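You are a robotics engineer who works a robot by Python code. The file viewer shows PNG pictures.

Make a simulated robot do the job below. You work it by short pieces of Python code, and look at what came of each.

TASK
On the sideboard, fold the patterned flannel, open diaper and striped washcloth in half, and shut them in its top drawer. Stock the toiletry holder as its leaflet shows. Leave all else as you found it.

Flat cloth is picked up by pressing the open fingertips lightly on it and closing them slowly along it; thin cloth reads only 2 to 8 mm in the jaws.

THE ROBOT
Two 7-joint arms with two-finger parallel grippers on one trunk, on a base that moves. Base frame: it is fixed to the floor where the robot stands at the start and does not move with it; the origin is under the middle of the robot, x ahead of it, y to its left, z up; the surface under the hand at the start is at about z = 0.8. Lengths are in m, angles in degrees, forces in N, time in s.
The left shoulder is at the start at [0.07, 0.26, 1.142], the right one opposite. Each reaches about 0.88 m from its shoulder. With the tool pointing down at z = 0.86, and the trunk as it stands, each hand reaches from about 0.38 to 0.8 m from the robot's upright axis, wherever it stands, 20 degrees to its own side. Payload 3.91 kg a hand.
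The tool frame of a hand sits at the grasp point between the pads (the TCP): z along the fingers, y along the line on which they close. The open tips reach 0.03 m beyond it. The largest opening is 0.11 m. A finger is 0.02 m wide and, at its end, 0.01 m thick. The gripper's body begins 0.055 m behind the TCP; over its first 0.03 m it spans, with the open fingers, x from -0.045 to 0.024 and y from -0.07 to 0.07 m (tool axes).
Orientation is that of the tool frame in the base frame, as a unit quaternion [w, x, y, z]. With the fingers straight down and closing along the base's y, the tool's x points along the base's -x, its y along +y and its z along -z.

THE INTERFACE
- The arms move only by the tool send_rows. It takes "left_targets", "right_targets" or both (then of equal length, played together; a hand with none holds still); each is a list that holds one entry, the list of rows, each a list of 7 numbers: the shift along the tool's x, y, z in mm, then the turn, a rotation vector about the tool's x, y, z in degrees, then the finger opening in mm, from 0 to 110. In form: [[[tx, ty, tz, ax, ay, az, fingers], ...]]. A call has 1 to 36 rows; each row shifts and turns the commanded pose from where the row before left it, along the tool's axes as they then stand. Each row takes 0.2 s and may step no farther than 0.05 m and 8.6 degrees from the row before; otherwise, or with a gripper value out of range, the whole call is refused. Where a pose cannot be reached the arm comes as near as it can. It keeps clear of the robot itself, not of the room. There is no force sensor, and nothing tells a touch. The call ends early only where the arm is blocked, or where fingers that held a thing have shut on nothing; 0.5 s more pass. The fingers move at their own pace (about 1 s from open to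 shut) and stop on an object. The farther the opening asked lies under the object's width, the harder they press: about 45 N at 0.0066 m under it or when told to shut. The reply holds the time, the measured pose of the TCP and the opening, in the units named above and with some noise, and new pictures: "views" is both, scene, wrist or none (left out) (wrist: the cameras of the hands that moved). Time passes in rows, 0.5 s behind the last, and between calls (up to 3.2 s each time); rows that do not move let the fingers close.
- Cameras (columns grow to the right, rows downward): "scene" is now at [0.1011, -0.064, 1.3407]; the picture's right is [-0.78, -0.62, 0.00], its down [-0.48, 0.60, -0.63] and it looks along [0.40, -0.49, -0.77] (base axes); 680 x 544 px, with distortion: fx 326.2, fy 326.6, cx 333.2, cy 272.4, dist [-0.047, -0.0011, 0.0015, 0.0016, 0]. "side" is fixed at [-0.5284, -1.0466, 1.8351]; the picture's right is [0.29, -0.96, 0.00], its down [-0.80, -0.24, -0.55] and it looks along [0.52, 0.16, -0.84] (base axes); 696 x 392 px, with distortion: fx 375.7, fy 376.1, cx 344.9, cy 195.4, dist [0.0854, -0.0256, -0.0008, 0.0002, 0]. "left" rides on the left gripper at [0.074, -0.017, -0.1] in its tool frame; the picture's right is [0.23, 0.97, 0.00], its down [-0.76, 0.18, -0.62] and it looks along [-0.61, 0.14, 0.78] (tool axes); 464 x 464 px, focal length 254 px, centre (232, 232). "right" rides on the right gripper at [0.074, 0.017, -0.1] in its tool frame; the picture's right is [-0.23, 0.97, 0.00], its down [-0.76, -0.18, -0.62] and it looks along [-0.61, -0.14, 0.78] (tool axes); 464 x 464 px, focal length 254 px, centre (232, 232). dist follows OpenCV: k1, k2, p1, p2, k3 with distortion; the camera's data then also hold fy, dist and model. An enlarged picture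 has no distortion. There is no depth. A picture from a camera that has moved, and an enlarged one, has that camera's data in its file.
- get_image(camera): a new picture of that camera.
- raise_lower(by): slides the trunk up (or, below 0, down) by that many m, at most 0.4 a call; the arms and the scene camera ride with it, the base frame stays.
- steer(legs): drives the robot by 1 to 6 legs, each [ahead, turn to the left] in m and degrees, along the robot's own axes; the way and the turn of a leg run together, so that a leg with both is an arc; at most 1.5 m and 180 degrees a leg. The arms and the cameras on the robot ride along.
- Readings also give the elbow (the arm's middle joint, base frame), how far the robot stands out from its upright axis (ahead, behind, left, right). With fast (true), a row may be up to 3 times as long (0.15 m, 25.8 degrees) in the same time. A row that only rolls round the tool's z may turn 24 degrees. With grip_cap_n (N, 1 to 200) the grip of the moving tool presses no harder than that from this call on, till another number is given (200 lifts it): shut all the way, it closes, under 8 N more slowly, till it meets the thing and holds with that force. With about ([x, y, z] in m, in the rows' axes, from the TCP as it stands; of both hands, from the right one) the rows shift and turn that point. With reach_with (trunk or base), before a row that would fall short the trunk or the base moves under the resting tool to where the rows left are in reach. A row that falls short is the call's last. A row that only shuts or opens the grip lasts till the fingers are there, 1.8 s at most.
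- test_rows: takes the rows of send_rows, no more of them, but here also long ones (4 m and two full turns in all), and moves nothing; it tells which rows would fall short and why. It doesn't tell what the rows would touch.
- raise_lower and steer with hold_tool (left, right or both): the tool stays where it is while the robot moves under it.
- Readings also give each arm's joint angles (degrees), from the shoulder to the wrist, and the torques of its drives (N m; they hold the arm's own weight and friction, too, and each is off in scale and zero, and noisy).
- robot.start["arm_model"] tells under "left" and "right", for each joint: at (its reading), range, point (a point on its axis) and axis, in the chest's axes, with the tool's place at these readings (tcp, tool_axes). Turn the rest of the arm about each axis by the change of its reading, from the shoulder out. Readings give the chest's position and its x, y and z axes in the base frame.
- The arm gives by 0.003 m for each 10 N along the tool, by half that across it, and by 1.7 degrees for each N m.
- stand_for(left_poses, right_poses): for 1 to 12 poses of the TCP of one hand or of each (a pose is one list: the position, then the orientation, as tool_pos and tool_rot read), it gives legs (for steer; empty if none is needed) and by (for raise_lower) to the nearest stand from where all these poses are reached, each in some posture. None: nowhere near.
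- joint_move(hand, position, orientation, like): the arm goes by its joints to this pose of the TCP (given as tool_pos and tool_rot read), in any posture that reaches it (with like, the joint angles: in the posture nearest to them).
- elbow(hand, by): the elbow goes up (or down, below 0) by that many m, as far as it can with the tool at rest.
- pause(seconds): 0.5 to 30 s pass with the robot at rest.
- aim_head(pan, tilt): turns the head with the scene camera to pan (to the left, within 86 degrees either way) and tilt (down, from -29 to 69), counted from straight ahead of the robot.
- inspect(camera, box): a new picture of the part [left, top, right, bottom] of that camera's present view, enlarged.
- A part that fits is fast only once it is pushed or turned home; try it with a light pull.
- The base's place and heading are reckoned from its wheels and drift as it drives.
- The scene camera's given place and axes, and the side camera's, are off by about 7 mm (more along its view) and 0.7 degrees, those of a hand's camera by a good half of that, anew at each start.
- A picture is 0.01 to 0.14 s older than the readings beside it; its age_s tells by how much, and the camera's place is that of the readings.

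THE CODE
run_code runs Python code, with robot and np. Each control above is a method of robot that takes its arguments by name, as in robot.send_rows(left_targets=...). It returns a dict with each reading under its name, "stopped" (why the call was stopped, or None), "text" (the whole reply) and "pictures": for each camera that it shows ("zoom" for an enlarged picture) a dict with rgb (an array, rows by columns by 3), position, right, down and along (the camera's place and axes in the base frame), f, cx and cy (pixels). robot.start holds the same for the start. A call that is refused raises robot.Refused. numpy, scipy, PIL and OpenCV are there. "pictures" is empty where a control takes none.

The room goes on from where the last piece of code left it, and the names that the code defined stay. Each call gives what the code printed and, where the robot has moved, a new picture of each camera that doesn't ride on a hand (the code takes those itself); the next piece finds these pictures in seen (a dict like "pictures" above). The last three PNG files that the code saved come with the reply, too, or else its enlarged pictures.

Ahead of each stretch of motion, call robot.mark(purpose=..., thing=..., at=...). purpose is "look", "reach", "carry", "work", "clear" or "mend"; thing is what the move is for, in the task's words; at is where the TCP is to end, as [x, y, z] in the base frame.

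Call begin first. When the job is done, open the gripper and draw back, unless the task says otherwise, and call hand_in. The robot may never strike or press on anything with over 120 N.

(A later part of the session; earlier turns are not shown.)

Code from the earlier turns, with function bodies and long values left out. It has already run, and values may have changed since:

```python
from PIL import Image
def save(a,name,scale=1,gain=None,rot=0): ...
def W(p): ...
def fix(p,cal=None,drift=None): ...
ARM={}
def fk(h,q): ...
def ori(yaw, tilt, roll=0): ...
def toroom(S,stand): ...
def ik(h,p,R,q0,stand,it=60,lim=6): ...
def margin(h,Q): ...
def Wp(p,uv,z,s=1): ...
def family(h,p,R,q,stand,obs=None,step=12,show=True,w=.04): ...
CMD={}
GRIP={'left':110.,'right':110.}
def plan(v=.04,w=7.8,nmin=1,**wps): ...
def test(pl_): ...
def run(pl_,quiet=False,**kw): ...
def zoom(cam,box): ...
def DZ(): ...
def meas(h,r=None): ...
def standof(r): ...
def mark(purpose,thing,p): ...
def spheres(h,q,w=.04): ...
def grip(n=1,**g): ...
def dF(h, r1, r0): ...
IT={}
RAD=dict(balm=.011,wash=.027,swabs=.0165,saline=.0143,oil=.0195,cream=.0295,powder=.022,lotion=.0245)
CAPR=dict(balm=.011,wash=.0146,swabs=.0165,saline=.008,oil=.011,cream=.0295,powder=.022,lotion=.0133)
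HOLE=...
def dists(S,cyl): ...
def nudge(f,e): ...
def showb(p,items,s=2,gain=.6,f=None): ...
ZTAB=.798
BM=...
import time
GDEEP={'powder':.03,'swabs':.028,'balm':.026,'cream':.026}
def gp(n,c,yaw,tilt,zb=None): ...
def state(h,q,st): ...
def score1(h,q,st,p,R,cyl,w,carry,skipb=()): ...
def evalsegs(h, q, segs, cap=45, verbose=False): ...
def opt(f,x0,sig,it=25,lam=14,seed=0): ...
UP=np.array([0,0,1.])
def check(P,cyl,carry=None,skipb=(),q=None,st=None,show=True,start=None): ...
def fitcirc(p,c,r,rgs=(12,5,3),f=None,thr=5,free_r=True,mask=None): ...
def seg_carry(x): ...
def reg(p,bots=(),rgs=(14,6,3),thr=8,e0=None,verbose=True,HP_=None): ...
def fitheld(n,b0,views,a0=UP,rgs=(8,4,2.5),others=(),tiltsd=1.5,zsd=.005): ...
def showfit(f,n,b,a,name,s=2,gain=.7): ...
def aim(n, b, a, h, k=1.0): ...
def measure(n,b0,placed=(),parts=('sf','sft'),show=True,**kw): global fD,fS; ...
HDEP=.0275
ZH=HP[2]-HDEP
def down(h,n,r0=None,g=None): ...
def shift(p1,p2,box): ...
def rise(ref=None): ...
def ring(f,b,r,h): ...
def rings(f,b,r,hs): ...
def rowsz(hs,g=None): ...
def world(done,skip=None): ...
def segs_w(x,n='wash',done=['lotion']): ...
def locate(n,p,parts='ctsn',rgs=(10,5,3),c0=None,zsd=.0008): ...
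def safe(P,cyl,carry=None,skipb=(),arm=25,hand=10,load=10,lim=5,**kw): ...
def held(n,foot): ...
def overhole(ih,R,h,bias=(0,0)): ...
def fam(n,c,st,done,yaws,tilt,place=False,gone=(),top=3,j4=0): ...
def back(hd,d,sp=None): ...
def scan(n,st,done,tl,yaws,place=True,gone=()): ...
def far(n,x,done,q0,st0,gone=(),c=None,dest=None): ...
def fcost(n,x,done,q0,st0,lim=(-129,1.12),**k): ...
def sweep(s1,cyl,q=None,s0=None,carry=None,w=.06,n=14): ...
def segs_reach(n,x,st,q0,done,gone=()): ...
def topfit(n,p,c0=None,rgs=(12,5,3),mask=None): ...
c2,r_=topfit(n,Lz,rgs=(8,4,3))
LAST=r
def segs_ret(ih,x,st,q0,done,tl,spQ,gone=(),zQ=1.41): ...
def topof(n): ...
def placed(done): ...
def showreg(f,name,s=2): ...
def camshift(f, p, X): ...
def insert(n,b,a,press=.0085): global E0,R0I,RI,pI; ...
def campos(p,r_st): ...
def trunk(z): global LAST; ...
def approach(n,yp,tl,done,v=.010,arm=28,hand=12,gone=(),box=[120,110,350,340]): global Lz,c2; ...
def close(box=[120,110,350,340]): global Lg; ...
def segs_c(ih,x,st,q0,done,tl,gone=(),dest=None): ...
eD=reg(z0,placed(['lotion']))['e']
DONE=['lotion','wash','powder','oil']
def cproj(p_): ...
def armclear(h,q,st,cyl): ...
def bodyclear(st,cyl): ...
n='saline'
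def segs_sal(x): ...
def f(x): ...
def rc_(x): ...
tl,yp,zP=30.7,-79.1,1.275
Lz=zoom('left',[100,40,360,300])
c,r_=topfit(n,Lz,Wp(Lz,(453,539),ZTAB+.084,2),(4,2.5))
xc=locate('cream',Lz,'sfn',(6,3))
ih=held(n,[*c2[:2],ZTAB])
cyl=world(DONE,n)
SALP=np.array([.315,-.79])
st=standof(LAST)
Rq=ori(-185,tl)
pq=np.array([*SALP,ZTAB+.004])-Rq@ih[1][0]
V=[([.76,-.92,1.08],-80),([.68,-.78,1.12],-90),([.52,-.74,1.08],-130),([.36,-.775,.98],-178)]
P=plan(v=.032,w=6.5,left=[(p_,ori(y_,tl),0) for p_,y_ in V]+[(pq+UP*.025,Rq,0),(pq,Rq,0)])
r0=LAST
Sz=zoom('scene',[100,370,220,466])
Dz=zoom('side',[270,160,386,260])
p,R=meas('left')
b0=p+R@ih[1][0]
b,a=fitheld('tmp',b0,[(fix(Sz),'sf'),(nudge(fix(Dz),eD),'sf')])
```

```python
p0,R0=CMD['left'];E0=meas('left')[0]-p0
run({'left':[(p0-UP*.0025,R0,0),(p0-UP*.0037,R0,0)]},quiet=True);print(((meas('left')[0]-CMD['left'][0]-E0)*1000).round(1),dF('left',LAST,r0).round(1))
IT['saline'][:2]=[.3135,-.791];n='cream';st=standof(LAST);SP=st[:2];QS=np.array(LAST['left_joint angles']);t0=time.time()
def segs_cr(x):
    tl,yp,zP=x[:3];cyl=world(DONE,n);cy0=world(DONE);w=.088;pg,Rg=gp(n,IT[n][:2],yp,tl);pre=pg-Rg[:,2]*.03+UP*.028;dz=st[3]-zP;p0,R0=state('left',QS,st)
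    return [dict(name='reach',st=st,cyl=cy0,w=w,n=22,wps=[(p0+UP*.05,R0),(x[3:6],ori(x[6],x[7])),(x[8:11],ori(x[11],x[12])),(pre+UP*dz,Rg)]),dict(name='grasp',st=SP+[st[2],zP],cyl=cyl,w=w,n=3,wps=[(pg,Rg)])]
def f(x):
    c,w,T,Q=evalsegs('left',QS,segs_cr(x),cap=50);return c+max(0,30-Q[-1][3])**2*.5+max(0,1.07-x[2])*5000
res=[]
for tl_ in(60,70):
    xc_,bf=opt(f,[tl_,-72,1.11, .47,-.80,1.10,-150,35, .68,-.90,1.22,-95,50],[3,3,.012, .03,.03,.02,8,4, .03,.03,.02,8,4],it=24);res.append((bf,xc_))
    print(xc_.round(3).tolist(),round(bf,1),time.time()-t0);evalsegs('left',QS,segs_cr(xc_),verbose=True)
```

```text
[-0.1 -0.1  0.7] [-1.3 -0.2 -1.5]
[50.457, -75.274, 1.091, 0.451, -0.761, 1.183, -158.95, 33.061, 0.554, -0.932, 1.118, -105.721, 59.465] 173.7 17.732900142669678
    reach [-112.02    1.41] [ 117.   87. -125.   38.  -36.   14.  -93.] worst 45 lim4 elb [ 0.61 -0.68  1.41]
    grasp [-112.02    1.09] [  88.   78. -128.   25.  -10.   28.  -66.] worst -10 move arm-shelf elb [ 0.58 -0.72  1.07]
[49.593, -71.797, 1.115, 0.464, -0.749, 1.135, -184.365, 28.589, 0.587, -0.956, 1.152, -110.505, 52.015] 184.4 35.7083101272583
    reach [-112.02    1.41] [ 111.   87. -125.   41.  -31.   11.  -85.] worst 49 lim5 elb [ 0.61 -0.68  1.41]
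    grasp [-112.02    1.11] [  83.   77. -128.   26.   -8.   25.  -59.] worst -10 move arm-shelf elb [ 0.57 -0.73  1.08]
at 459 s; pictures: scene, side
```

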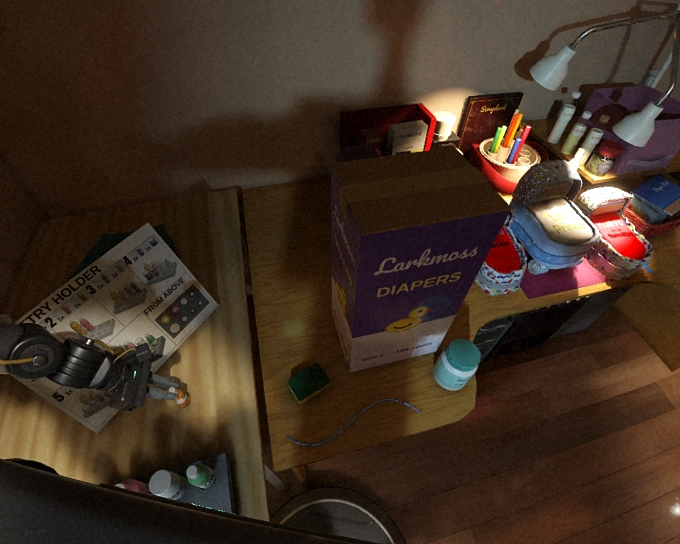

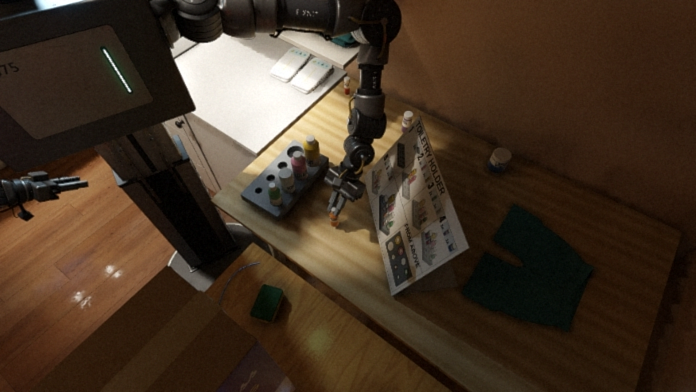

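```python
def colclear(q,st,cyl,z1,w=.088,n=12):
    W_={}
    for z in np.linspace(st[3],z1,n):
        s=list(st[:3])+[z];p,R=state('left',q,s)
        for v,l in score1('left',q,s,p,R,cyl,w,None):
            if not l.startswith('lim'):W_[l]=min(W_.get(l,1e9),v if l.startswith('arm') else v/3)
    return W_
cyl=world(DONE,n);out=[];t0=time.time()
for hd in(-112,-120):
  for tl_ in(56,62,68,74):
    for yp_ in(-66,-70,-74,-78):
      for z in(1.06,1.09,1.12):
        s=SP+[hd,z];pg,Rg=gp(n,IT[n][:2],yp_,tl_);q,e=ik('left',pg,Rg,np.array([80,78,-120,30,-10,20,-60.]),s,60,lim=1)
        if e>1e-3 or q[3]<20:continue
        for q in family('left',pg,Rg,q,s,show=False,step=15):
            if margin('left',q[None])<10 or q[2]>0:continue
            W_=colclear(q,s,cyl,z+.22,n=7);k=min(W_,key=W_.get);out.append((round(W_[k]),k,hd,tl_,yp_,z,q.round().astype(int).tolist(),toroom(fk('left',q)[2][3][None],s)[0].round(2).tolist()))
out.sort(reverse=True)
for x in out[:10]:print(x)
print('at -112');[print(x) for x in [x for x in out if x[2]==-112][:10]];print(time.time()-t0,bodyclear(SP+[-112,1.06],cyl),bodyclear(SP+[-112,1.09],cyl))
```

```text
(37, 'arm-leaflet', -120, 68, -74, 1.06, [8, 94, -83, 38, 32, 3, -32], [0.58, -0.71, 1.06])
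(37, 'arm-leaflet', -120, 62, -78, 1.06, [24, 93, -93, 30, 28, 19, -36], [0.58, -0.72, 1.05])
(36, 'arm-shelf', -120, 62, -78, 1.06, [36, 93, -101, 32, 25, 20, -40], [0.58, -0.71, 1.05])
(36, 'arm-leaflet', -120, 68, -74, 1.09, [36, 90, -113, 33, 33, 3, -31], [0.57, -0.72, 1.06])
(36, 'arm-leaflet', -120, 68, -74, 1.09, [26, 90, -103, 33, 33, 4, -31], [0.58, -0.72, 1.06])
(36, 'arm-leaflet', -120, 68, -74, 1.09, [15, 90, -92, 33, 33, 4, -32], [0.58, -0.72, 1.06])
(36, 'arm-leaflet', -120, 68, -74, 1.09, [5, 90, -81, 33, 33, 4, -32], [0.58, -0.72, 1.06])
(36, 'arm-leaflet', -120, 68, -74, 1.09, [-5, 90, -70, 33, 32, 4, -32], [0.58, -0.72, 1.06])
(36, 'arm-leaflet', -120, 68, -74, 1.09, [-16, 90, -60, 33, 32, 4, -32], [0.58, -0.72, 1.06])
(36, 'arm-leaflet', -120, 68, -74, 1.09, [-26, 90, -49, 33, 32, 4, -33], [0.58, -0.72, 1.06])
at -112
(35, 'arm-shelf', -112, 62, -78, 1.12, [56, 76, -121, 19, 25, 21, -40], [0.58, -0.71, 1.04])
(34, 'arm-leaflet', -112, 62, -78, 1.12, [53, 74, -122, 13, 28, 22, -34], [0.57, -0.71, 1.03])
(34, 'arm-leaflet', -112, 62, -78, 1.09, [41, 75, -16, 16, -37, 12, -132], [0.58, -0.71, 1.03])
(30, 'arm-shelf', -112, 62, -78, 1.12, [57, 78, -113, 23, 19, 21, -49], [0.58, -0.71, 1.05])
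(30, 'arm-leaflet', -112, 56, -74, 1.06, [54, 76, -14, 15, -45, -5, -138], [0.58, -0.72, 1.03])
(30, 'arm-leaflet', -112, 56, -74, 1.06, [51, 78, -22, 20, -43, 0, -128], [0.58, -0.71, 1.02])
(29, 'arm-leaflet', -112, 56, -74, 1.06, [50, 79, -31, 24, -40, 5, -119], [0.59, -0.71, 1.02])
(28, 'arm-shelf', -112, 62, -78, 1.06, [38, 76, -1, 19, -43, 3, -139], [0.59, -0.71, 1.01])
(28, 'arm-leaflet', -112, 62, -78, 1.12, [35, 75, -32, 20, -24, 21, -111], [0.58, -0.71, 1.04])
(28, 'arm-leaflet', -112, 56, -78, 1.09, [86, 81, -132, 29, 3, 26, -60], [0.59, -0.71, 1.06])
10.07006573677063 (0.016, 'holder') (0.046, 'holder')
at 459 s; pictures: none, as the robot has not moved
```

```python
def segs_cr(x):
    tl,yp,zP=x[:3];cy0=world(DONE);w=.088;pg,Rg=gp(n,IT[n][:2],yp,tl);pre=pg+UP*.036;dz=st[3]-zP;p0,R0=state('left',QS,st)
    return [dict(name='reach',st=st,cyl=cy0,w=w,n=22,wps=[(p0+UP*.05,R0),(x[3:6],ori(x[6],x[7])),(x[8:11],ori(x[11],x[12])),(pre+UP*dz,Rg)])],pg,Rg
def f(x,v=False):
    sg,pg,Rg=segs_cr(x);c,w,T,Q=evalsegs('left',QS,sg,cap=55,verbose=v);s=SP+[st[2],x[2]];W_=colclear(Q[-1],s,cyl,x[2]+.2,n=7);q,e=ik('left',pg,Rg,Q[-1],s,40,lim=0);sc=[k[0] for k in score1('left',q,s,pg,Rg,cyl,.088,None)]
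    m=min(min(W_.values()),sc[0])
    if v:print({k:round(v) for k,v in W_.items() if v<60},'grasp',q.round(),np.round(sc),e)
    return c+max(0,40-m)**2*.15+max(0,29-q[3])**2*.6+max(0,1.085-x[2])*5000+e*1e5*(e>1e-3)+max(0,12-margin('left',q[None]))**2
xc_,bf=opt(f,[58,-76,1.09, .46,-.77,1.14,-160,34, .66,-.92,1.22,-100,50],[2,1.5,.008, .03,.03,.02,8,4, .03,.03,.02,8,4],it=36)
print(xc_.round(3).tolist(),round(bf,1));f(xc_,True)
```

```text
[55.42, -78.25, 1.086, 0.433, -0.826, 1.136, -163.073, 38.364, 0.679, -0.931, 1.234, -115.328, 53.623] 48.4
    reach [-112.02    1.41] [  92.   83. -111.   29.  -21.   24.  -86.] worst 75 lim4 elb [ 0.59 -0.7   1.4 ]
{'arm-shelf': 24, 'hand-wall': 51} grasp [  78.   81. -110.   28.   -9.   26.  -74.] [ 24. 132.  78.] 6.142981388060798e-05
at 459 s; pictures: none, as the robot has not moved
```

```python
tl,yp,zP=56,-77.5,1.088;xc_[:3]=[tl,yp,zP];sg_,pg,Rg=segs_cr(xc_);wps=sg_[0]['wps']
GRIP['left']=44;P=plan(v=.036,w=7,left=[(wps[0][0],wps[0][1],44),(wps[1][0],wps[1][1],70),(wps[2][0],wps[2][1],88),(wps[3][0],wps[3][1],88)]);GRIP['left']=0
q1=safe(P,world(DONE),arm=35,hand=8);test(P)
mark('clear','saline',wps[0][0]);run(grip(left=44),quiet=True)
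Dz=zoom('side',[270,160,386,260]);save(Dz['rgb'],'a.png',1.2,.6)
mark('reach','cream',pg);run(P);q=np.array(LAST['left_joint angles'])
def detail(q,s,cyl):
    d=dists(toroom(spheres('left',q,.088),s)[:12],cyl);return {k:round(v*1000) for k,v in d.items() if v<.08}
for z in(1.3,1.24,1.2,1.16,1.12,zP):print(z,detail(q,SP+[st[2],z],cyl))
sweep(SP+[st[2],zP],world(DONE),w=.088)
```

```text
23 rows; q [  91.   84. -110.   32.  -20.   22.  -85.] maxdq 12 {'hand-saline': 24, 'lim3': 25, 'lim4': 25, 'lim2': 30}
test: every row is in reach
t 464.8 stopped None stand [   0.061   -0.332 -112.023    1.41 ]
  left [ 0.8181 -1.0843  1.226 ] [-77.3  56.    0.3] err [-0.9  0.2  1.6] 0.2 grip 0.0884 
     q [  90.2   84.6 -107.9   32.1  -21.4   21.7  -86.5] elb [ 0.56 -0.73  1.4 ] wall 0.046 
     tq [7.83, 0.88, 5.71, -2.93, 1.85, -0.07, -0.05]
1.3 {'wall': 79}
1.24 {'shelf': 67, 'towel': 64, 'wall': 79}
1.2 {'shelf': 39, 'towel': 55, 'wall': 79}
1.16 {'shelf': 20, 'towel': 55, 'wall': 79, 'leaflet': 56}
1.12 {'shelf': 14, 'towel': 55, 'wall': 79, 'leaflet': 37}
1.088 {'shelf': 16, 'towel': 56, 'wall': 79, 'leaflet': 33, 'lotion': 79, 'wash': 79}
sweep {'arm-shelf': 15, 'hand-cream': 27, 'body-holder': 44, 'hand-wall': 49, 'arm-towel': 63, 'arm-wall': 79, 'body-tab': 88}
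at 465 s; pictures: scene, side, a.png
```

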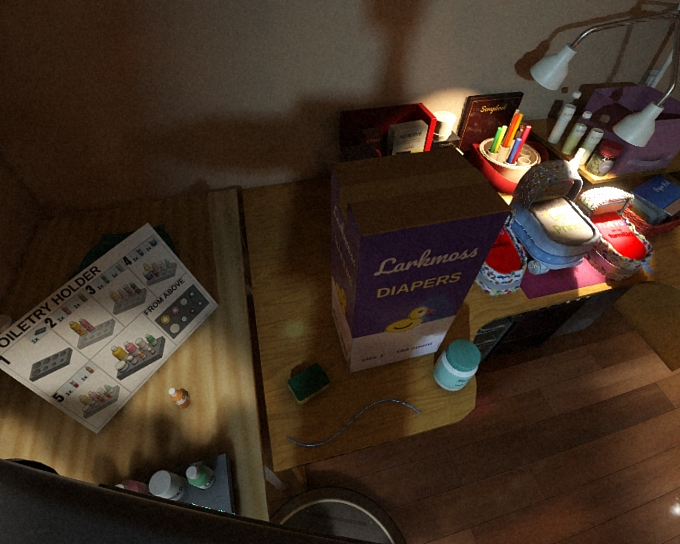

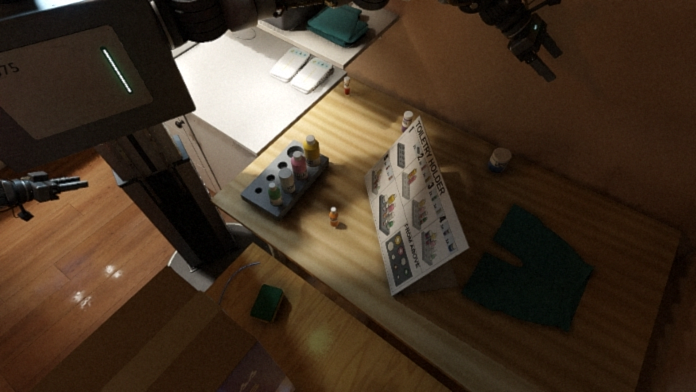

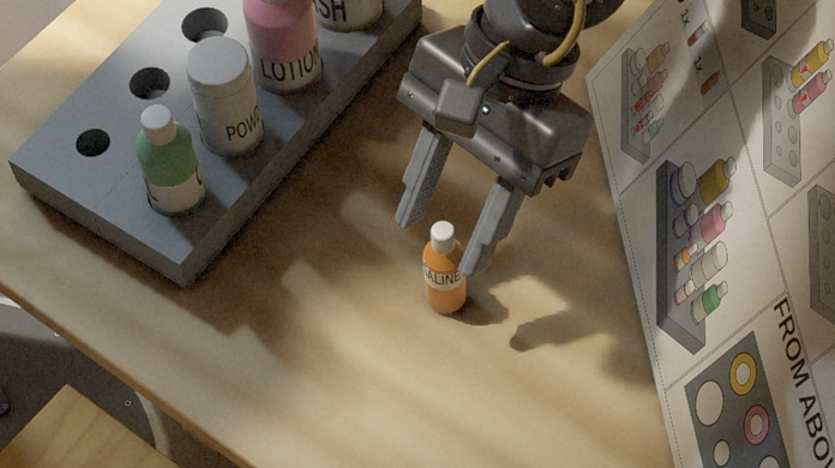

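```python
st=standof(LAST);p,R=state('left',q,st)
for qq in family('left',p,R,q,st,show=False,step=10):
    if qq[2]>-20 or margin('left',qq[None])<8:continue
    ds=[detail(qq,SP+[st[2],z],cyl) for z in(1.24,1.2,1.17,1.14,1.11,zP)];s=SP+[st[2],zP];qg,e=ik('left',pg,Rg,qq,s,40,lim=0);ds.append(detail(qg,s,cyl))
    print(qq.round(),toroom(fk('left',qq)[2][3][None],st)[0].round(3),{k:min(d.get(k,99) for d in ds) for k in('shelf','leaflet','wash')},qg.round())
print(W(LAST['left_elbow']),W(DZ()[0]@np.array(LAST['left_elbow'])+DZ()[1]))
```

```text
[  72.   78.  -61.   14.  -41.   17. -118.] [ 0.574 -0.728  1.392] {'shelf': 52, 'leaflet': 10, 'wash': 65} [  64.   76.  -65.   13.  -32.   24. -109.]
[  69.   80.  -60.   18.  -39.   16. -115.] [ 0.581 -0.719  1.39 ] {'shelf': 41, 'leaflet': 12, 'wash': 64} [  63.   76.  -64.   14.  -32.   23. -108.]
[  67.   81.  -63.   23.  -36.   17. -109.] [ 0.587 -0.71   1.389] {'shelf': 32, 'leaflet': 15, 'wash': 64} [  61.   77.  -63.   17.  -31.   22. -106.]
[  68.   82.  -69.   26.  -33.   18. -103.] [ 0.591 -0.705  1.39 ] {'shelf': 26, 'leaflet': 19, 'wash': 64} [ 60.  79. -68.  21. -27.  23. -99.]
[ 71.  83. -77.  28. -30.  19. -99.] [ 0.594 -0.701  1.392] {'shelf': 22, 'leaflet': 21, 'wash': 65} [ 61.  80. -76.  25. -22.  23. -92.]
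[ 75.  84. -84.  29. -28.  20. -95.] [ 0.596 -0.698  1.394] {'shelf': 19, 'leaflet': 23, 'wash': 66} [ 64.  81. -84.  27. -18.  24. -87.]
[ 80.  84. -92.  30. -25.  21. -92.] [ 0.597 -0.697  1.397] {'shelf': 17, 'leaflet': 24, 'wash': 68} [ 68.  82. -93.  28. -15.  24. -82.]
[  85.   84. -100.   31.  -23.   21.  -89.] [ 0.598 -0.695  1.398] {'shelf': 16, 'leaflet': 25, 'wash': 69} [  72.   82. -101.   29.  -11.   24.  -78.]
[  90.   85. -108.   32.  -21.   22.  -86.] [ 0.598 -0.694  1.4  ] {'shelf': 14, 'leaflet': 26, 'wash': 70} [  77.   82. -109.   30.   -8.   24.  -74.]
[  95.   85. -116.   33.  -19.   22.  -84.] [ 0.599 -0.694  1.402] {'shelf': 14, 'leaflet': 26, 'wash': 71} [  81.   82. -117.   30.   -5.   25.  -70.]
[ 101.   85. -124.   33.  -17.   22.  -81.] [ 0.599 -0.693  1.404] {'shelf': 13, 'leaflet': 27, 'wash': 72} [  85.   82. -124.   31.   -2.   25.  -66.]
[ 106.   84. -131.   34.  -15.   23.  -79.] [ 0.6   -0.693  1.406] {'shelf': 13, 'leaflet': 27, 'wash': 72} [  88.   82. -131.   31.    1.   25.  -62.]
[ 0.5614 -0.7252  1.401 ] [ 0.5961 -0.6965  1.401 ]
at 465 s; pictures: none, as the robot has not moved
```

```python
r0=LAST;trunk(zP);print(LAST['left_joint torques'],r0['left_joint torques'])
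Lz=zoom('left',[90,90,390,390]);Image.fromarray(showb(Lz,{n:[*IT[n][:2],ZTAB]},2,.55)).save('a.png')
Dz=zoom('side',[270,20,550,200]);save(Dz['rgb'],'b.png',2,.55)
```

```text
trunk [   0.061   -0.331 -112.023    1.089] None q [90.5, 84.7, -108.6, 32.2, -21.1, 21.7, -86.2] tcp [ 0.8185 -1.084   0.9055]
[7.44, -0.13, 4.99, -2.75, 1.77, 0.05, -0.01] [7.83, 0.88, 5.71, -2.93, 1.85, -0.07, -0.05]
at 469 s; pictures: scene, side, a.png, b.png
```

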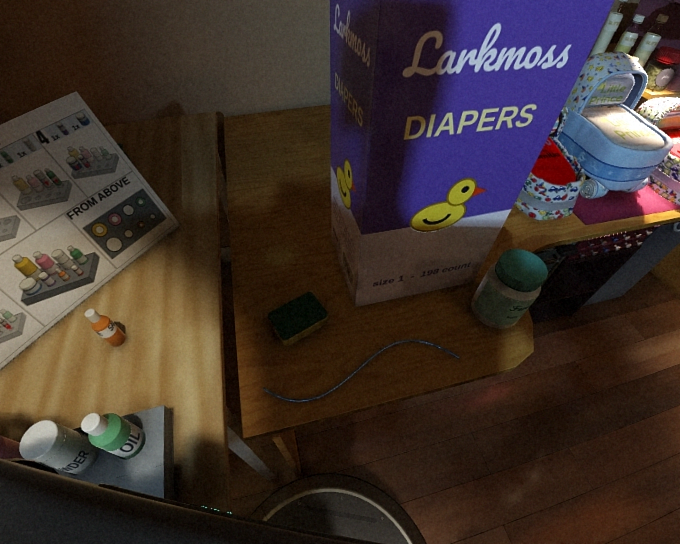

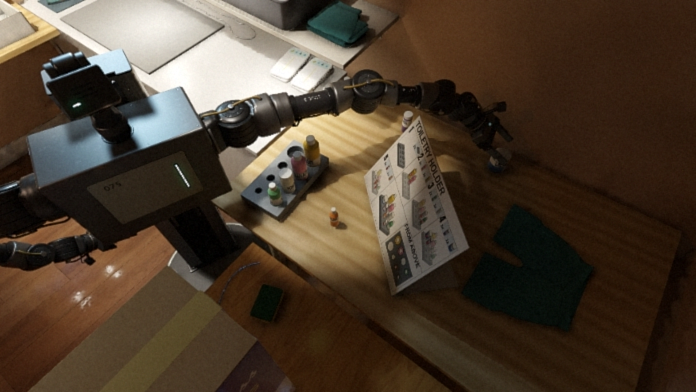

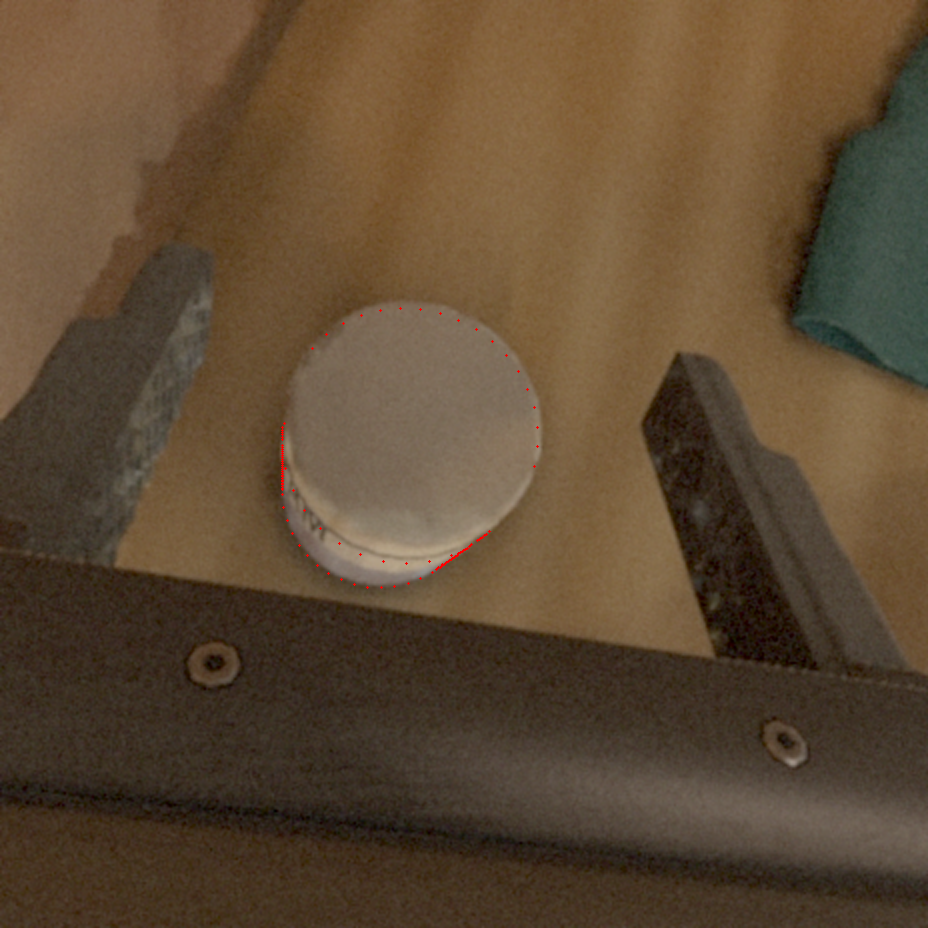

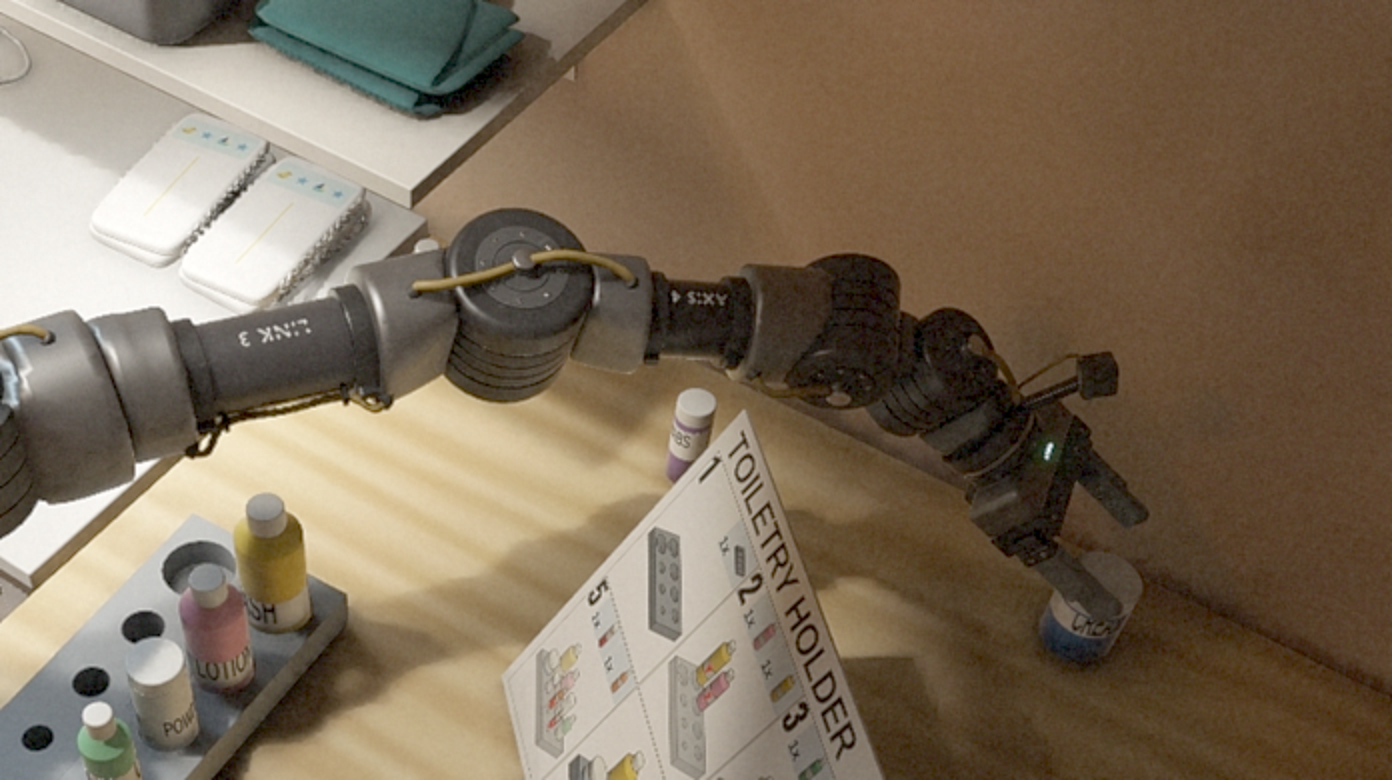

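```python
import inspect as _i
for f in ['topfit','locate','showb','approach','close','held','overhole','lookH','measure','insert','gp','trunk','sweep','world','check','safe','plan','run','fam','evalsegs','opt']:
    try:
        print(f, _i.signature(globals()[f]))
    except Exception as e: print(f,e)
print(BM, IT, RAD, CAPR, GDEEP, HOLE, ZH, HDEP)
print(state())
```

```text
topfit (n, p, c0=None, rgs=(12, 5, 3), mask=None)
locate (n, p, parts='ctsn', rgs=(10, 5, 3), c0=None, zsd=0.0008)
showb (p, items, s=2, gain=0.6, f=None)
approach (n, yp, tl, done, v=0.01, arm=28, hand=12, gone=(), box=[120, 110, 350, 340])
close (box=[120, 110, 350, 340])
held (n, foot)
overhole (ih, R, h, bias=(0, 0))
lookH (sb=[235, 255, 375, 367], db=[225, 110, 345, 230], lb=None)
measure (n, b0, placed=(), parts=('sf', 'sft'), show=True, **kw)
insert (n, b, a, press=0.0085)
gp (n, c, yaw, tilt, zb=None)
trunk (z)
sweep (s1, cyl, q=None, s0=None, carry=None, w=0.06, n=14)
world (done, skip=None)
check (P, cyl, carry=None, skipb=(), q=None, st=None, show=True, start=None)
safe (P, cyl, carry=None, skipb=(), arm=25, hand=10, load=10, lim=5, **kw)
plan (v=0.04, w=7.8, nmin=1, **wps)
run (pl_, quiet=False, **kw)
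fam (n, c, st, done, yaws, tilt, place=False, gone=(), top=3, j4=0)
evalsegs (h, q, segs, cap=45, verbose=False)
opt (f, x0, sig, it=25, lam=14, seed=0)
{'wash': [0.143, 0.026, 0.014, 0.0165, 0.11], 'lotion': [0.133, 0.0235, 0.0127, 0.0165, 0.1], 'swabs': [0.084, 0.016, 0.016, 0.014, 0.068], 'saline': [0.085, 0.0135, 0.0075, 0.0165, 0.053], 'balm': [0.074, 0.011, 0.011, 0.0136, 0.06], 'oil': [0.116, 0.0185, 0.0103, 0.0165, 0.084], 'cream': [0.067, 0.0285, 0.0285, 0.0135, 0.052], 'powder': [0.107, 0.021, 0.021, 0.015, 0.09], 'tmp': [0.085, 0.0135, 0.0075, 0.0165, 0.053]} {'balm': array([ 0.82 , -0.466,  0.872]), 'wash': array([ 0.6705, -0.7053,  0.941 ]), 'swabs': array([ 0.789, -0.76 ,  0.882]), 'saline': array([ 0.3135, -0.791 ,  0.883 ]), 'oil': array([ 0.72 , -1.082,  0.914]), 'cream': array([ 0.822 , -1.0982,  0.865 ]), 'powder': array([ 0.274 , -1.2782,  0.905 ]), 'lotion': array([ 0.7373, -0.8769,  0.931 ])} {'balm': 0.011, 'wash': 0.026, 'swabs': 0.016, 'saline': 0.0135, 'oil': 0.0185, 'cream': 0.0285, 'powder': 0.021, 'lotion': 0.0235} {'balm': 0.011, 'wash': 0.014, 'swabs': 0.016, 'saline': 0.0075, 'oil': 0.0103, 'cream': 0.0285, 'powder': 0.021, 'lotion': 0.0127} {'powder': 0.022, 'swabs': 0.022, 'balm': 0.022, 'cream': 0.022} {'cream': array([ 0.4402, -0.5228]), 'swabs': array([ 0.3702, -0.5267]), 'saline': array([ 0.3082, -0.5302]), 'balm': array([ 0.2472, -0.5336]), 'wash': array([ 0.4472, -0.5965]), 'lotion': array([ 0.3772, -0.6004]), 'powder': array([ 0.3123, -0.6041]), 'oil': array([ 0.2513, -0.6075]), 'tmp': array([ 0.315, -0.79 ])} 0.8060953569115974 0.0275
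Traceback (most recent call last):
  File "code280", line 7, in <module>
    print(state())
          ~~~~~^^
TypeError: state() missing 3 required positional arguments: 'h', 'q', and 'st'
at 469 s; pictures: none, as the robot has not moved
```

```python
import dis
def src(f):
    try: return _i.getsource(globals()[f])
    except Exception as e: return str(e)
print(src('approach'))
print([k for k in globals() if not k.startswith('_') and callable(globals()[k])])
print(n,yp,tl)
```

```text
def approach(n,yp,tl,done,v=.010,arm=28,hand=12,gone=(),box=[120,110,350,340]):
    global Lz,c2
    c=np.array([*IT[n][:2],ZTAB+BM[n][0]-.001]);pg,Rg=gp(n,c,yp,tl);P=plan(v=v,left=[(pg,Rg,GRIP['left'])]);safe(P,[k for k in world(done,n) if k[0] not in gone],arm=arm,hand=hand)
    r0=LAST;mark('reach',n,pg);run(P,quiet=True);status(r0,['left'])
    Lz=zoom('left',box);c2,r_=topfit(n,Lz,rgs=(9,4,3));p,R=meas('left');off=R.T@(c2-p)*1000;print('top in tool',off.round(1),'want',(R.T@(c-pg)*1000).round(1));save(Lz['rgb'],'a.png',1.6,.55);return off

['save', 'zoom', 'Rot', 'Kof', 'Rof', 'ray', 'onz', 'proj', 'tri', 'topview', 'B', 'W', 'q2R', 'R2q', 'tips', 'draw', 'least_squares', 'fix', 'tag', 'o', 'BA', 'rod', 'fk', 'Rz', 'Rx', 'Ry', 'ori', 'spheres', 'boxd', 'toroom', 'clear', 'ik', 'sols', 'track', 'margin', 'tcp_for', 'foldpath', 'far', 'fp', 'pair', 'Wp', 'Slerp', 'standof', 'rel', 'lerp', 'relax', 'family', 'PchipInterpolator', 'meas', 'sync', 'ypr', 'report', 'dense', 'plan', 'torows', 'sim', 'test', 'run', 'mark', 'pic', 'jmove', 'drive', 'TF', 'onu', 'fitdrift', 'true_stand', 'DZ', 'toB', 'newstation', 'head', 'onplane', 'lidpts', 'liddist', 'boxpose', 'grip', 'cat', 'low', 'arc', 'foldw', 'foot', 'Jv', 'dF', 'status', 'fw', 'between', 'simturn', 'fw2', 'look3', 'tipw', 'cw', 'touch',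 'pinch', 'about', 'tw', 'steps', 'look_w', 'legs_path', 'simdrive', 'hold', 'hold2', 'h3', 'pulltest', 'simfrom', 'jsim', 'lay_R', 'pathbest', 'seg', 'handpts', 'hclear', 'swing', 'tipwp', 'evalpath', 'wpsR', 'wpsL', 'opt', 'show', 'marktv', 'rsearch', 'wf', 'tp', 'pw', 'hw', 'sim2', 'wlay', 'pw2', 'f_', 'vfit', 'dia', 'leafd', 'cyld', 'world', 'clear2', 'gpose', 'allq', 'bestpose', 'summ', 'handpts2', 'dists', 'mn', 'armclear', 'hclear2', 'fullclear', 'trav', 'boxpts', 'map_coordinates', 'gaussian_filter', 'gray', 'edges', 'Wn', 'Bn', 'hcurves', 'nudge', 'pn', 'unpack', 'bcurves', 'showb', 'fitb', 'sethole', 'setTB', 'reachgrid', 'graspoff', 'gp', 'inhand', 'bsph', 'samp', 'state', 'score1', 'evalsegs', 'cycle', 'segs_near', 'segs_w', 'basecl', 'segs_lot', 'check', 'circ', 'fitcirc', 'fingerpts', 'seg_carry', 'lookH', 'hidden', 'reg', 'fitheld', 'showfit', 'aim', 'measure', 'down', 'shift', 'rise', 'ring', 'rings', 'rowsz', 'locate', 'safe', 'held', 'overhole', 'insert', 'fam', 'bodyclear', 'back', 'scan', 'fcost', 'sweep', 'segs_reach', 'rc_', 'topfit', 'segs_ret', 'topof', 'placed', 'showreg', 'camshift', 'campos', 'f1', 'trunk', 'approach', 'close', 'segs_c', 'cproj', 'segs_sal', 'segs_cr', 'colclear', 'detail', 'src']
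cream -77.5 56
at 469 s; pictures: none, as the robot has not moved
```

```python
Lz=zoom('left',[100,100,380,380])
c,r=topfit('cream',Lz,rgs=(12,5,3));print(c,r,IT['cream'])
x=locate('cream',Lz)
im=showb(Lz,{'cream':x},s=1.5)
print(type(im))
save(Lz['rgb'],'a.png',1.5,.6)
try: im.save('b.png')
except Exception as e: print(e)
D_=zoom('side',[150,0,420,270]);save(D_['rgb'],'c.png',1.6,.7)
```

```text
circle [ 0.822  -1.0997] z 0.864 dia 57.9 n 57 med 0.43
[ 0.822  -1.0997  0.864 ] 0.028974835024744863 [ 0.822  -1.0982  0.865 ]
  located cream [ 0.8218 -1.099   0.7997] moved [-0.1 -0.8  1.7] n 89 med 0.54
<class 'numpy.ndarray'>
'numpy.ndarray' object has no attribute 'save'
at 469 s; pictures: a.png, c.png
```

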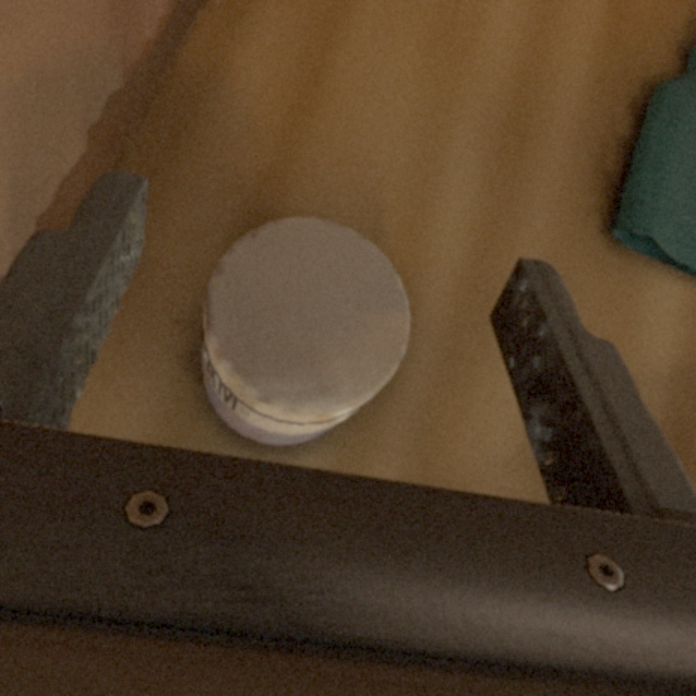

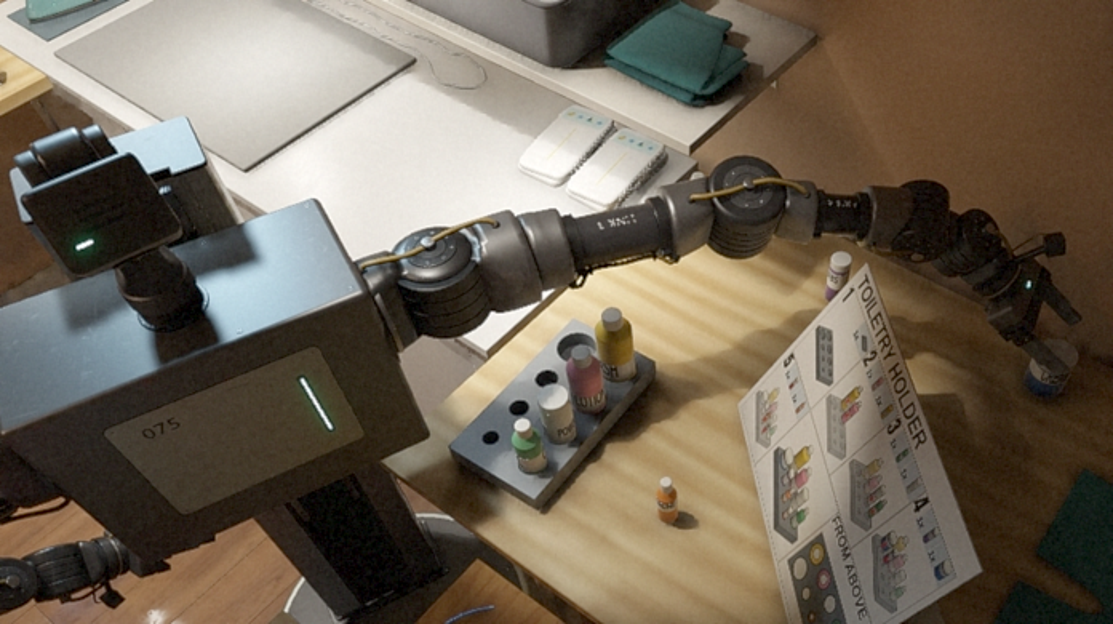

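```python
IT['cream'][:2]=[.822,-1.0995]
off=approach('cream',yp,tl,DONE,v=.01,arm=10,hand=8,box=[100,100,380,380])
print(LAST['left_joint angles'],standof(LAST))
```

```text
5 rows; q [  76.   82. -108.   29.   -8.   25.  -73.] maxdq 4 {'arm-shelf': 17, 'arm-leaflet': 24, 'lim4': 27, 'hand-tab': 44}
  left tip [ 0.8227 -1.1038  0.8423] err [-0.3 -0.2 -1.1] dF [  1.3 -11.9  -8.3] grip 0.0884
  circle [ 0.8221 -1.1001] z 0.864 dia 57.2 n 58 med 0.27
top in tool [ 6.4 -0.2 13.2] want [ 5.2  0.1 13.5]
[75.1, 81.8, -107.9, 28.8, -8.1, 24.8, -72.9] [0.06094553920482146, -0.3311554551065656, -112.02258580263799, 1.0892]
at 470 s; pictures: scene, side, a.png
```

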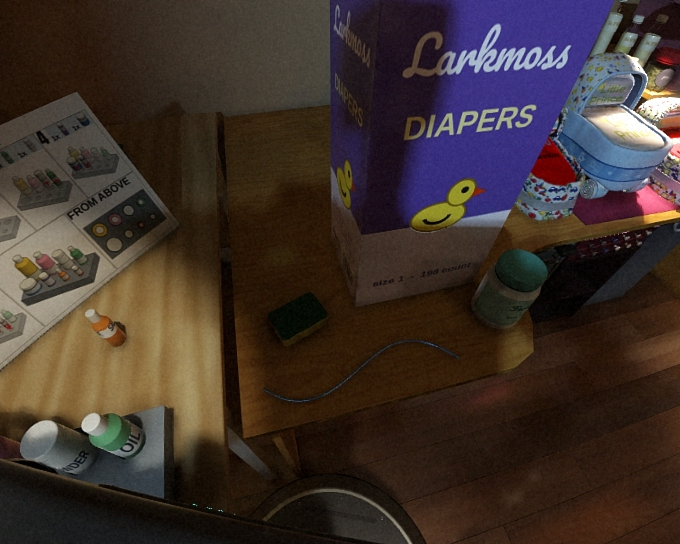

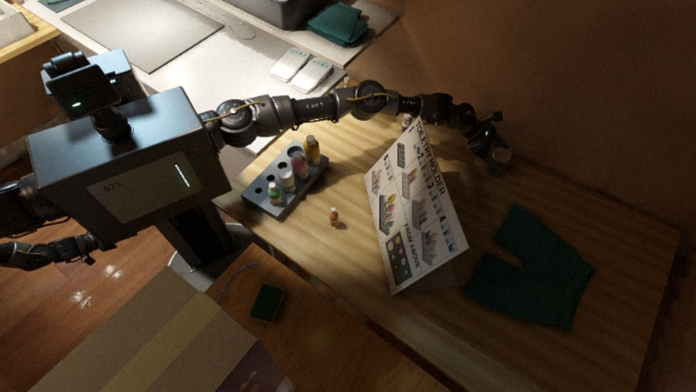

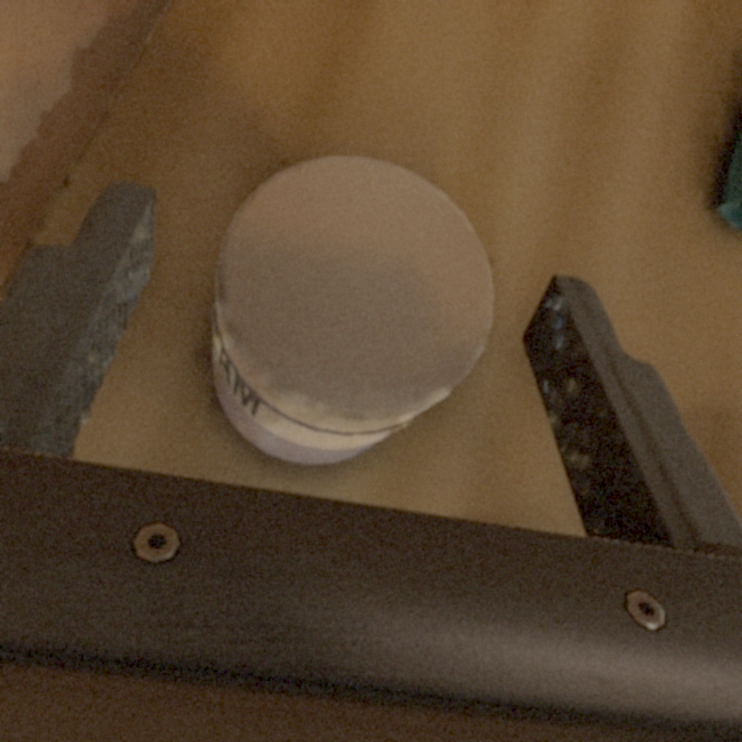

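```python
close([100,100,380,380]);ih=held('cream',[*c2[:2],ZTAB]);print(ih)
cyl=world(DONE,'cream');st=standof(LAST);q0=np.array(LAST['left_joint angles'])
for z in (1.2,1.3,1.41):
    print(z);sweep(list(st[:3])+[z],cyl,carry=ih)
print(detail(q0,st,cyl))
```

```text
grip 0.0559 err [-0.6 -0.1 -0.9] [75.2, 81.9, -107.9, 29.1, -8.2, 24.6, -73.0]
('cream', (array([-0.0482, -0.0006,  0.0506]), array([ 0.8266,  0.0013, -0.5627])))
1.2
sweep {'load-tab': -14, 'arm-leaflet': 26, 'arm-shelf': 26, 'hand-tab': 43, 'body-holder': 45, 'hand-wall': 49, 'load-wall': 76, 'body-tab': 88}
1.3
sweep {'load-tab': -14, 'arm-leaflet': 26, 'arm-shelf': 26, 'hand-tab': 43, 'body-holder': 45, 'hand-wall': 49, 'load-wall': 76, 'arm-towel': 78, 'arm-wall': 79, 'body-tab': 88}
1.41
sweep {'load-tab': -14, 'arm-leaflet': 26, 'arm-shelf': 26, 'hand-tab': 43, 'body-holder': 45, 'hand-wall': 49, 'load-wall': 76, 'arm-wall': 79, 'body-tab': 88}
{'shelf': 31, 'towel': 73, 'wall': 79, 'leaflet': 26, 'lotion': 75, 'wash': 70}
at 472 s; pictures: scene, side, a.png
```

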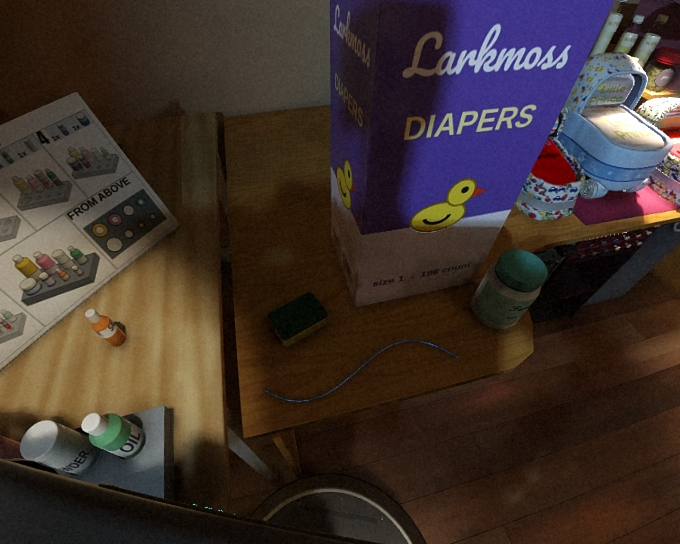

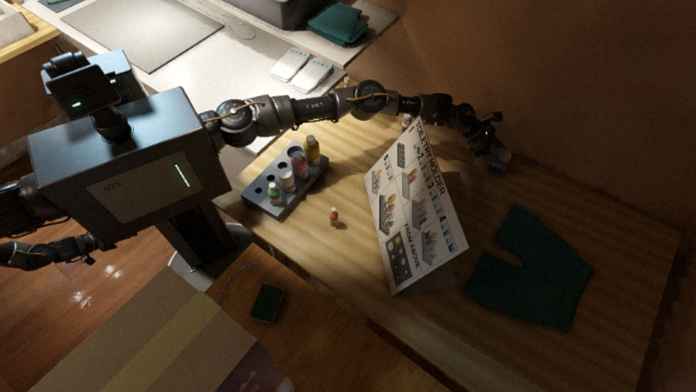

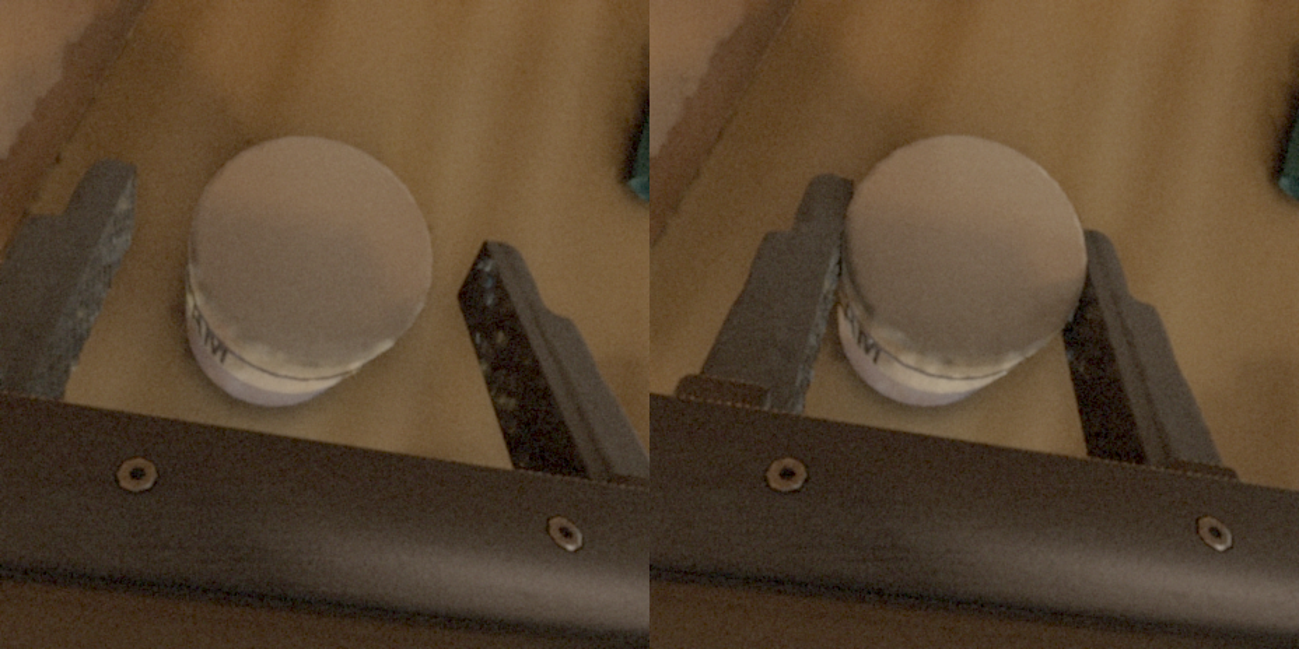

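```python
SP=list(st[:2])
import time
t=time.time()
for hd in (-60,-75,-90,-105,-112):
    s=SP+[hd,1.41]
    for y in (-30,-45,-60,-75,-90,-105,-120,-150,-180):
        r=fam('cream',HOLE['cream'],s,DONE,[y],56,place=True,top=1)
        if r and r[0][0]>10:print(hd,r[0])
print(time.time()-t, ARM['left']['rng'])
```

```text
-60 (39, -60, 39, 'shelf', 15, 17, 'holder', [0, 36, -81, 107, 69, -34, -157], [0.49, -0.17, 1.09])
-60 (42, -75, 42, 'shelf', 16, 17, 'holder', [-13, 41, -57, 110, 36, -24, -156], [0.49, -0.1, 1.11])
-60 (43, -90, 43, 'shelf', 16, 17, 'holder', [-19, 42, -38, 109, 8, -16, -156], [0.49, -0.08, 1.12])
-60 (27, -105, 27, 'shelf', 15, 17, 'holder', [-17, 43, -29, 105, -14, -7, -157], [0.51, -0.09, 1.13])
-60 (16, -120, 16, 'shelf', 9, 17, 'holder', [-13, 41, -20, 100, -37, 0, -163], [0.51, -0.11, 1.12])
-75 (15, -45, 86, 'column', 5, 16, 'wash', [-26, 21, -47, 109, 74, -25, -167], [0.4, -0.17, 1.08])
-75 (38, -60, 51, 'shelf', 13, 17, 'holder', [-25, 34, -55, 111, 67, -25, -159], [0.48, -0.17, 1.1])
-75 (37, -75, 68, 'shelf', 12, 17, 'holder', [-38, 32, -29, 113, 33, -16, -160], [0.47, -0.11, 1.14])
-75 (19, -90, 19, 'shelf', 17, 17, 'holder', [-38, 42, -29, 111, 21, -9, -155], [0.52, -0.12, 1.16])
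-90 (14, -30, 15, 'chest', 5, 7, 'wash', [-37, 0, -21, 110, 73, -18, -167], [0.31, -0.19, 1.09])
-90 (32, -45, 56, 'column', 11, 16, 'wash', [-41, 14, -30, 111, 70, -18, -161], [0.4, -0.18, 1.11])
-90 (51, -60, 58, 'shelf', 17, 17, 'holder', [-43, 27, -38, 111, 66, -16, -155], [0.48, -0.18, 1.14])
-90 (44, -75, 59, 'planter', 15, 17, 'holder', [-51, 28, -23, 111, 42, -8, -155], [0.49, -0.15, 1.18])
-105 (32, -45, 33, 'column', 11, 16, 'wash', [-50, 10, -24, 110, 73, -15, -150], [0.41, -0.22, 1.15])
-105 (32, -60, 72, 'column', 11, 17, 'holder', [-55, 17, -26, 108, 65, -9, -147], [0.46, -0.22, 1.18])
-105 (21, -75, 34, 'planter', 7, 17, 'holder', [-59, 25, -27, 106, 58, -2, -144], [0.51, -0.23, 1.21])
-112 (26, -60, 61, 'column', 9, 17, 'holder', [-57, 17, -30, 105, 73, -9, -140], [0.48, -0.26, 1.19])
-112 (16, -75, 16, 'planter', 9, 17, 'holder', [-57, 28, -39, 101, 74, -4, -135], [0.53, -0.3, 1.2])
0.7129881381988525 [[ -66.  170.]
 [ -23.  147.]
 [-147.  147.]
 [   2.  144.]
 [ -84.   84.]
 [-115.  115.]
 [-172.  172.]]
at 472 s; pictures: none, as the robot has not moved
```

```python
sU=SP+[st[2],1.41]
def f(x):
    if not -74<x[1]<-60:return 1e4+abs(x[1]+67)
    return evalsegs('left',q0,segs_ret(ih,x,sU,q0,DONE,56,SP))[0]
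res=[];t=time.time()
for seed,x0 in enumerate(([-70,-68,0,0,.1,0,0,0,.1,0,0,.1],[-60,-68,0,-.05,.15,10,0,0,.15,0.05,0,.15],[-85,-68,0,0,.08,-10,-.1,0,.1,-.1,0,.1])):
    bx,bf=opt(f,x0,[12,3,.03,.03,.04,10,.06,.06,.05,.06,.06,.05],it=16,lam=12,seed=seed);print(bx.round(2),round(bf,1),time.time()-t);evalsegs('left',q0,segs_ret(ih,bx,sU,q0,DONE,56,SP),verbose=True);res.append((bf,bx))
```

```text
[-83.23 -64.59  -0.02  -0.04   0.16  -0.72  -0.09   0.08   0.05   0.05  -0.1    0.03] 1203.3 13.645668506622314
    in [-112.02    1.41] [ -25.   36.  -20.  144.    2.  -52. -155.] worst 0 lim4 elb [ 0.52 -0.48  1.12]
    hover [-64.59   1.41] [ -33.   32.  -20.  118.    6.  -22. -162.] worst -15 move arm-shelf elb [ 0.43 -0.06  1.12]
    insert [-64.59   1.41] [ -32.   30.  -21.  111.    6.  -16. -163.] worst 28 lim7 elb [ 0.43 -0.07  1.11]
[-91.34 -70.02  -0.15   0.02   0.1  -18.07   0.13  -0.12   0.03   0.    -0.22   0.08] 642.2 28.666200637817383
    in [-112.02    1.41] [ -44.   32.  -20.  141.   -8.  -32. -172.] worst 0 lim4 elb [ 0.53 -0.37  1.15]
    hover [-70.02   1.41] [ -40.   35.  -12.  118.   -0.  -15. -159.] worst -10 move lim7 elb [ 0.47 -0.07  1.15]
    insert [-70.02   1.41] [ -37.   33.  -14.  111.   -0.  -10. -161.] worst 33 lim7 elb [ 0.46 -0.08  1.13]
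[-124.57  -69.8    -0.01   -0.27    0.39  -11.24   -0.21    0.05    0.05   -0.16   -0.03    0.03] 961.0 39.85827016830444
    in [-112.02    1.41] [ 94.  59. -88. 114. -38.  12. -93.] worst 49 lim4 elb [ 0.48 -0.81  1.43]
    hover [-69.8    1.41] [  37.   67. -119.  109.   30.    4. -140.] worst -77 arm-planter elb [ 0.68 -0.27  1.26]
    insert [-69.8    1.41] [  34.   63. -119.  101.   33.    6. -138.] worst -88 arm-planter elb [ 0.67 -0.29  1.24]
at 472 s; pictures: none, as the robot has not moved
```

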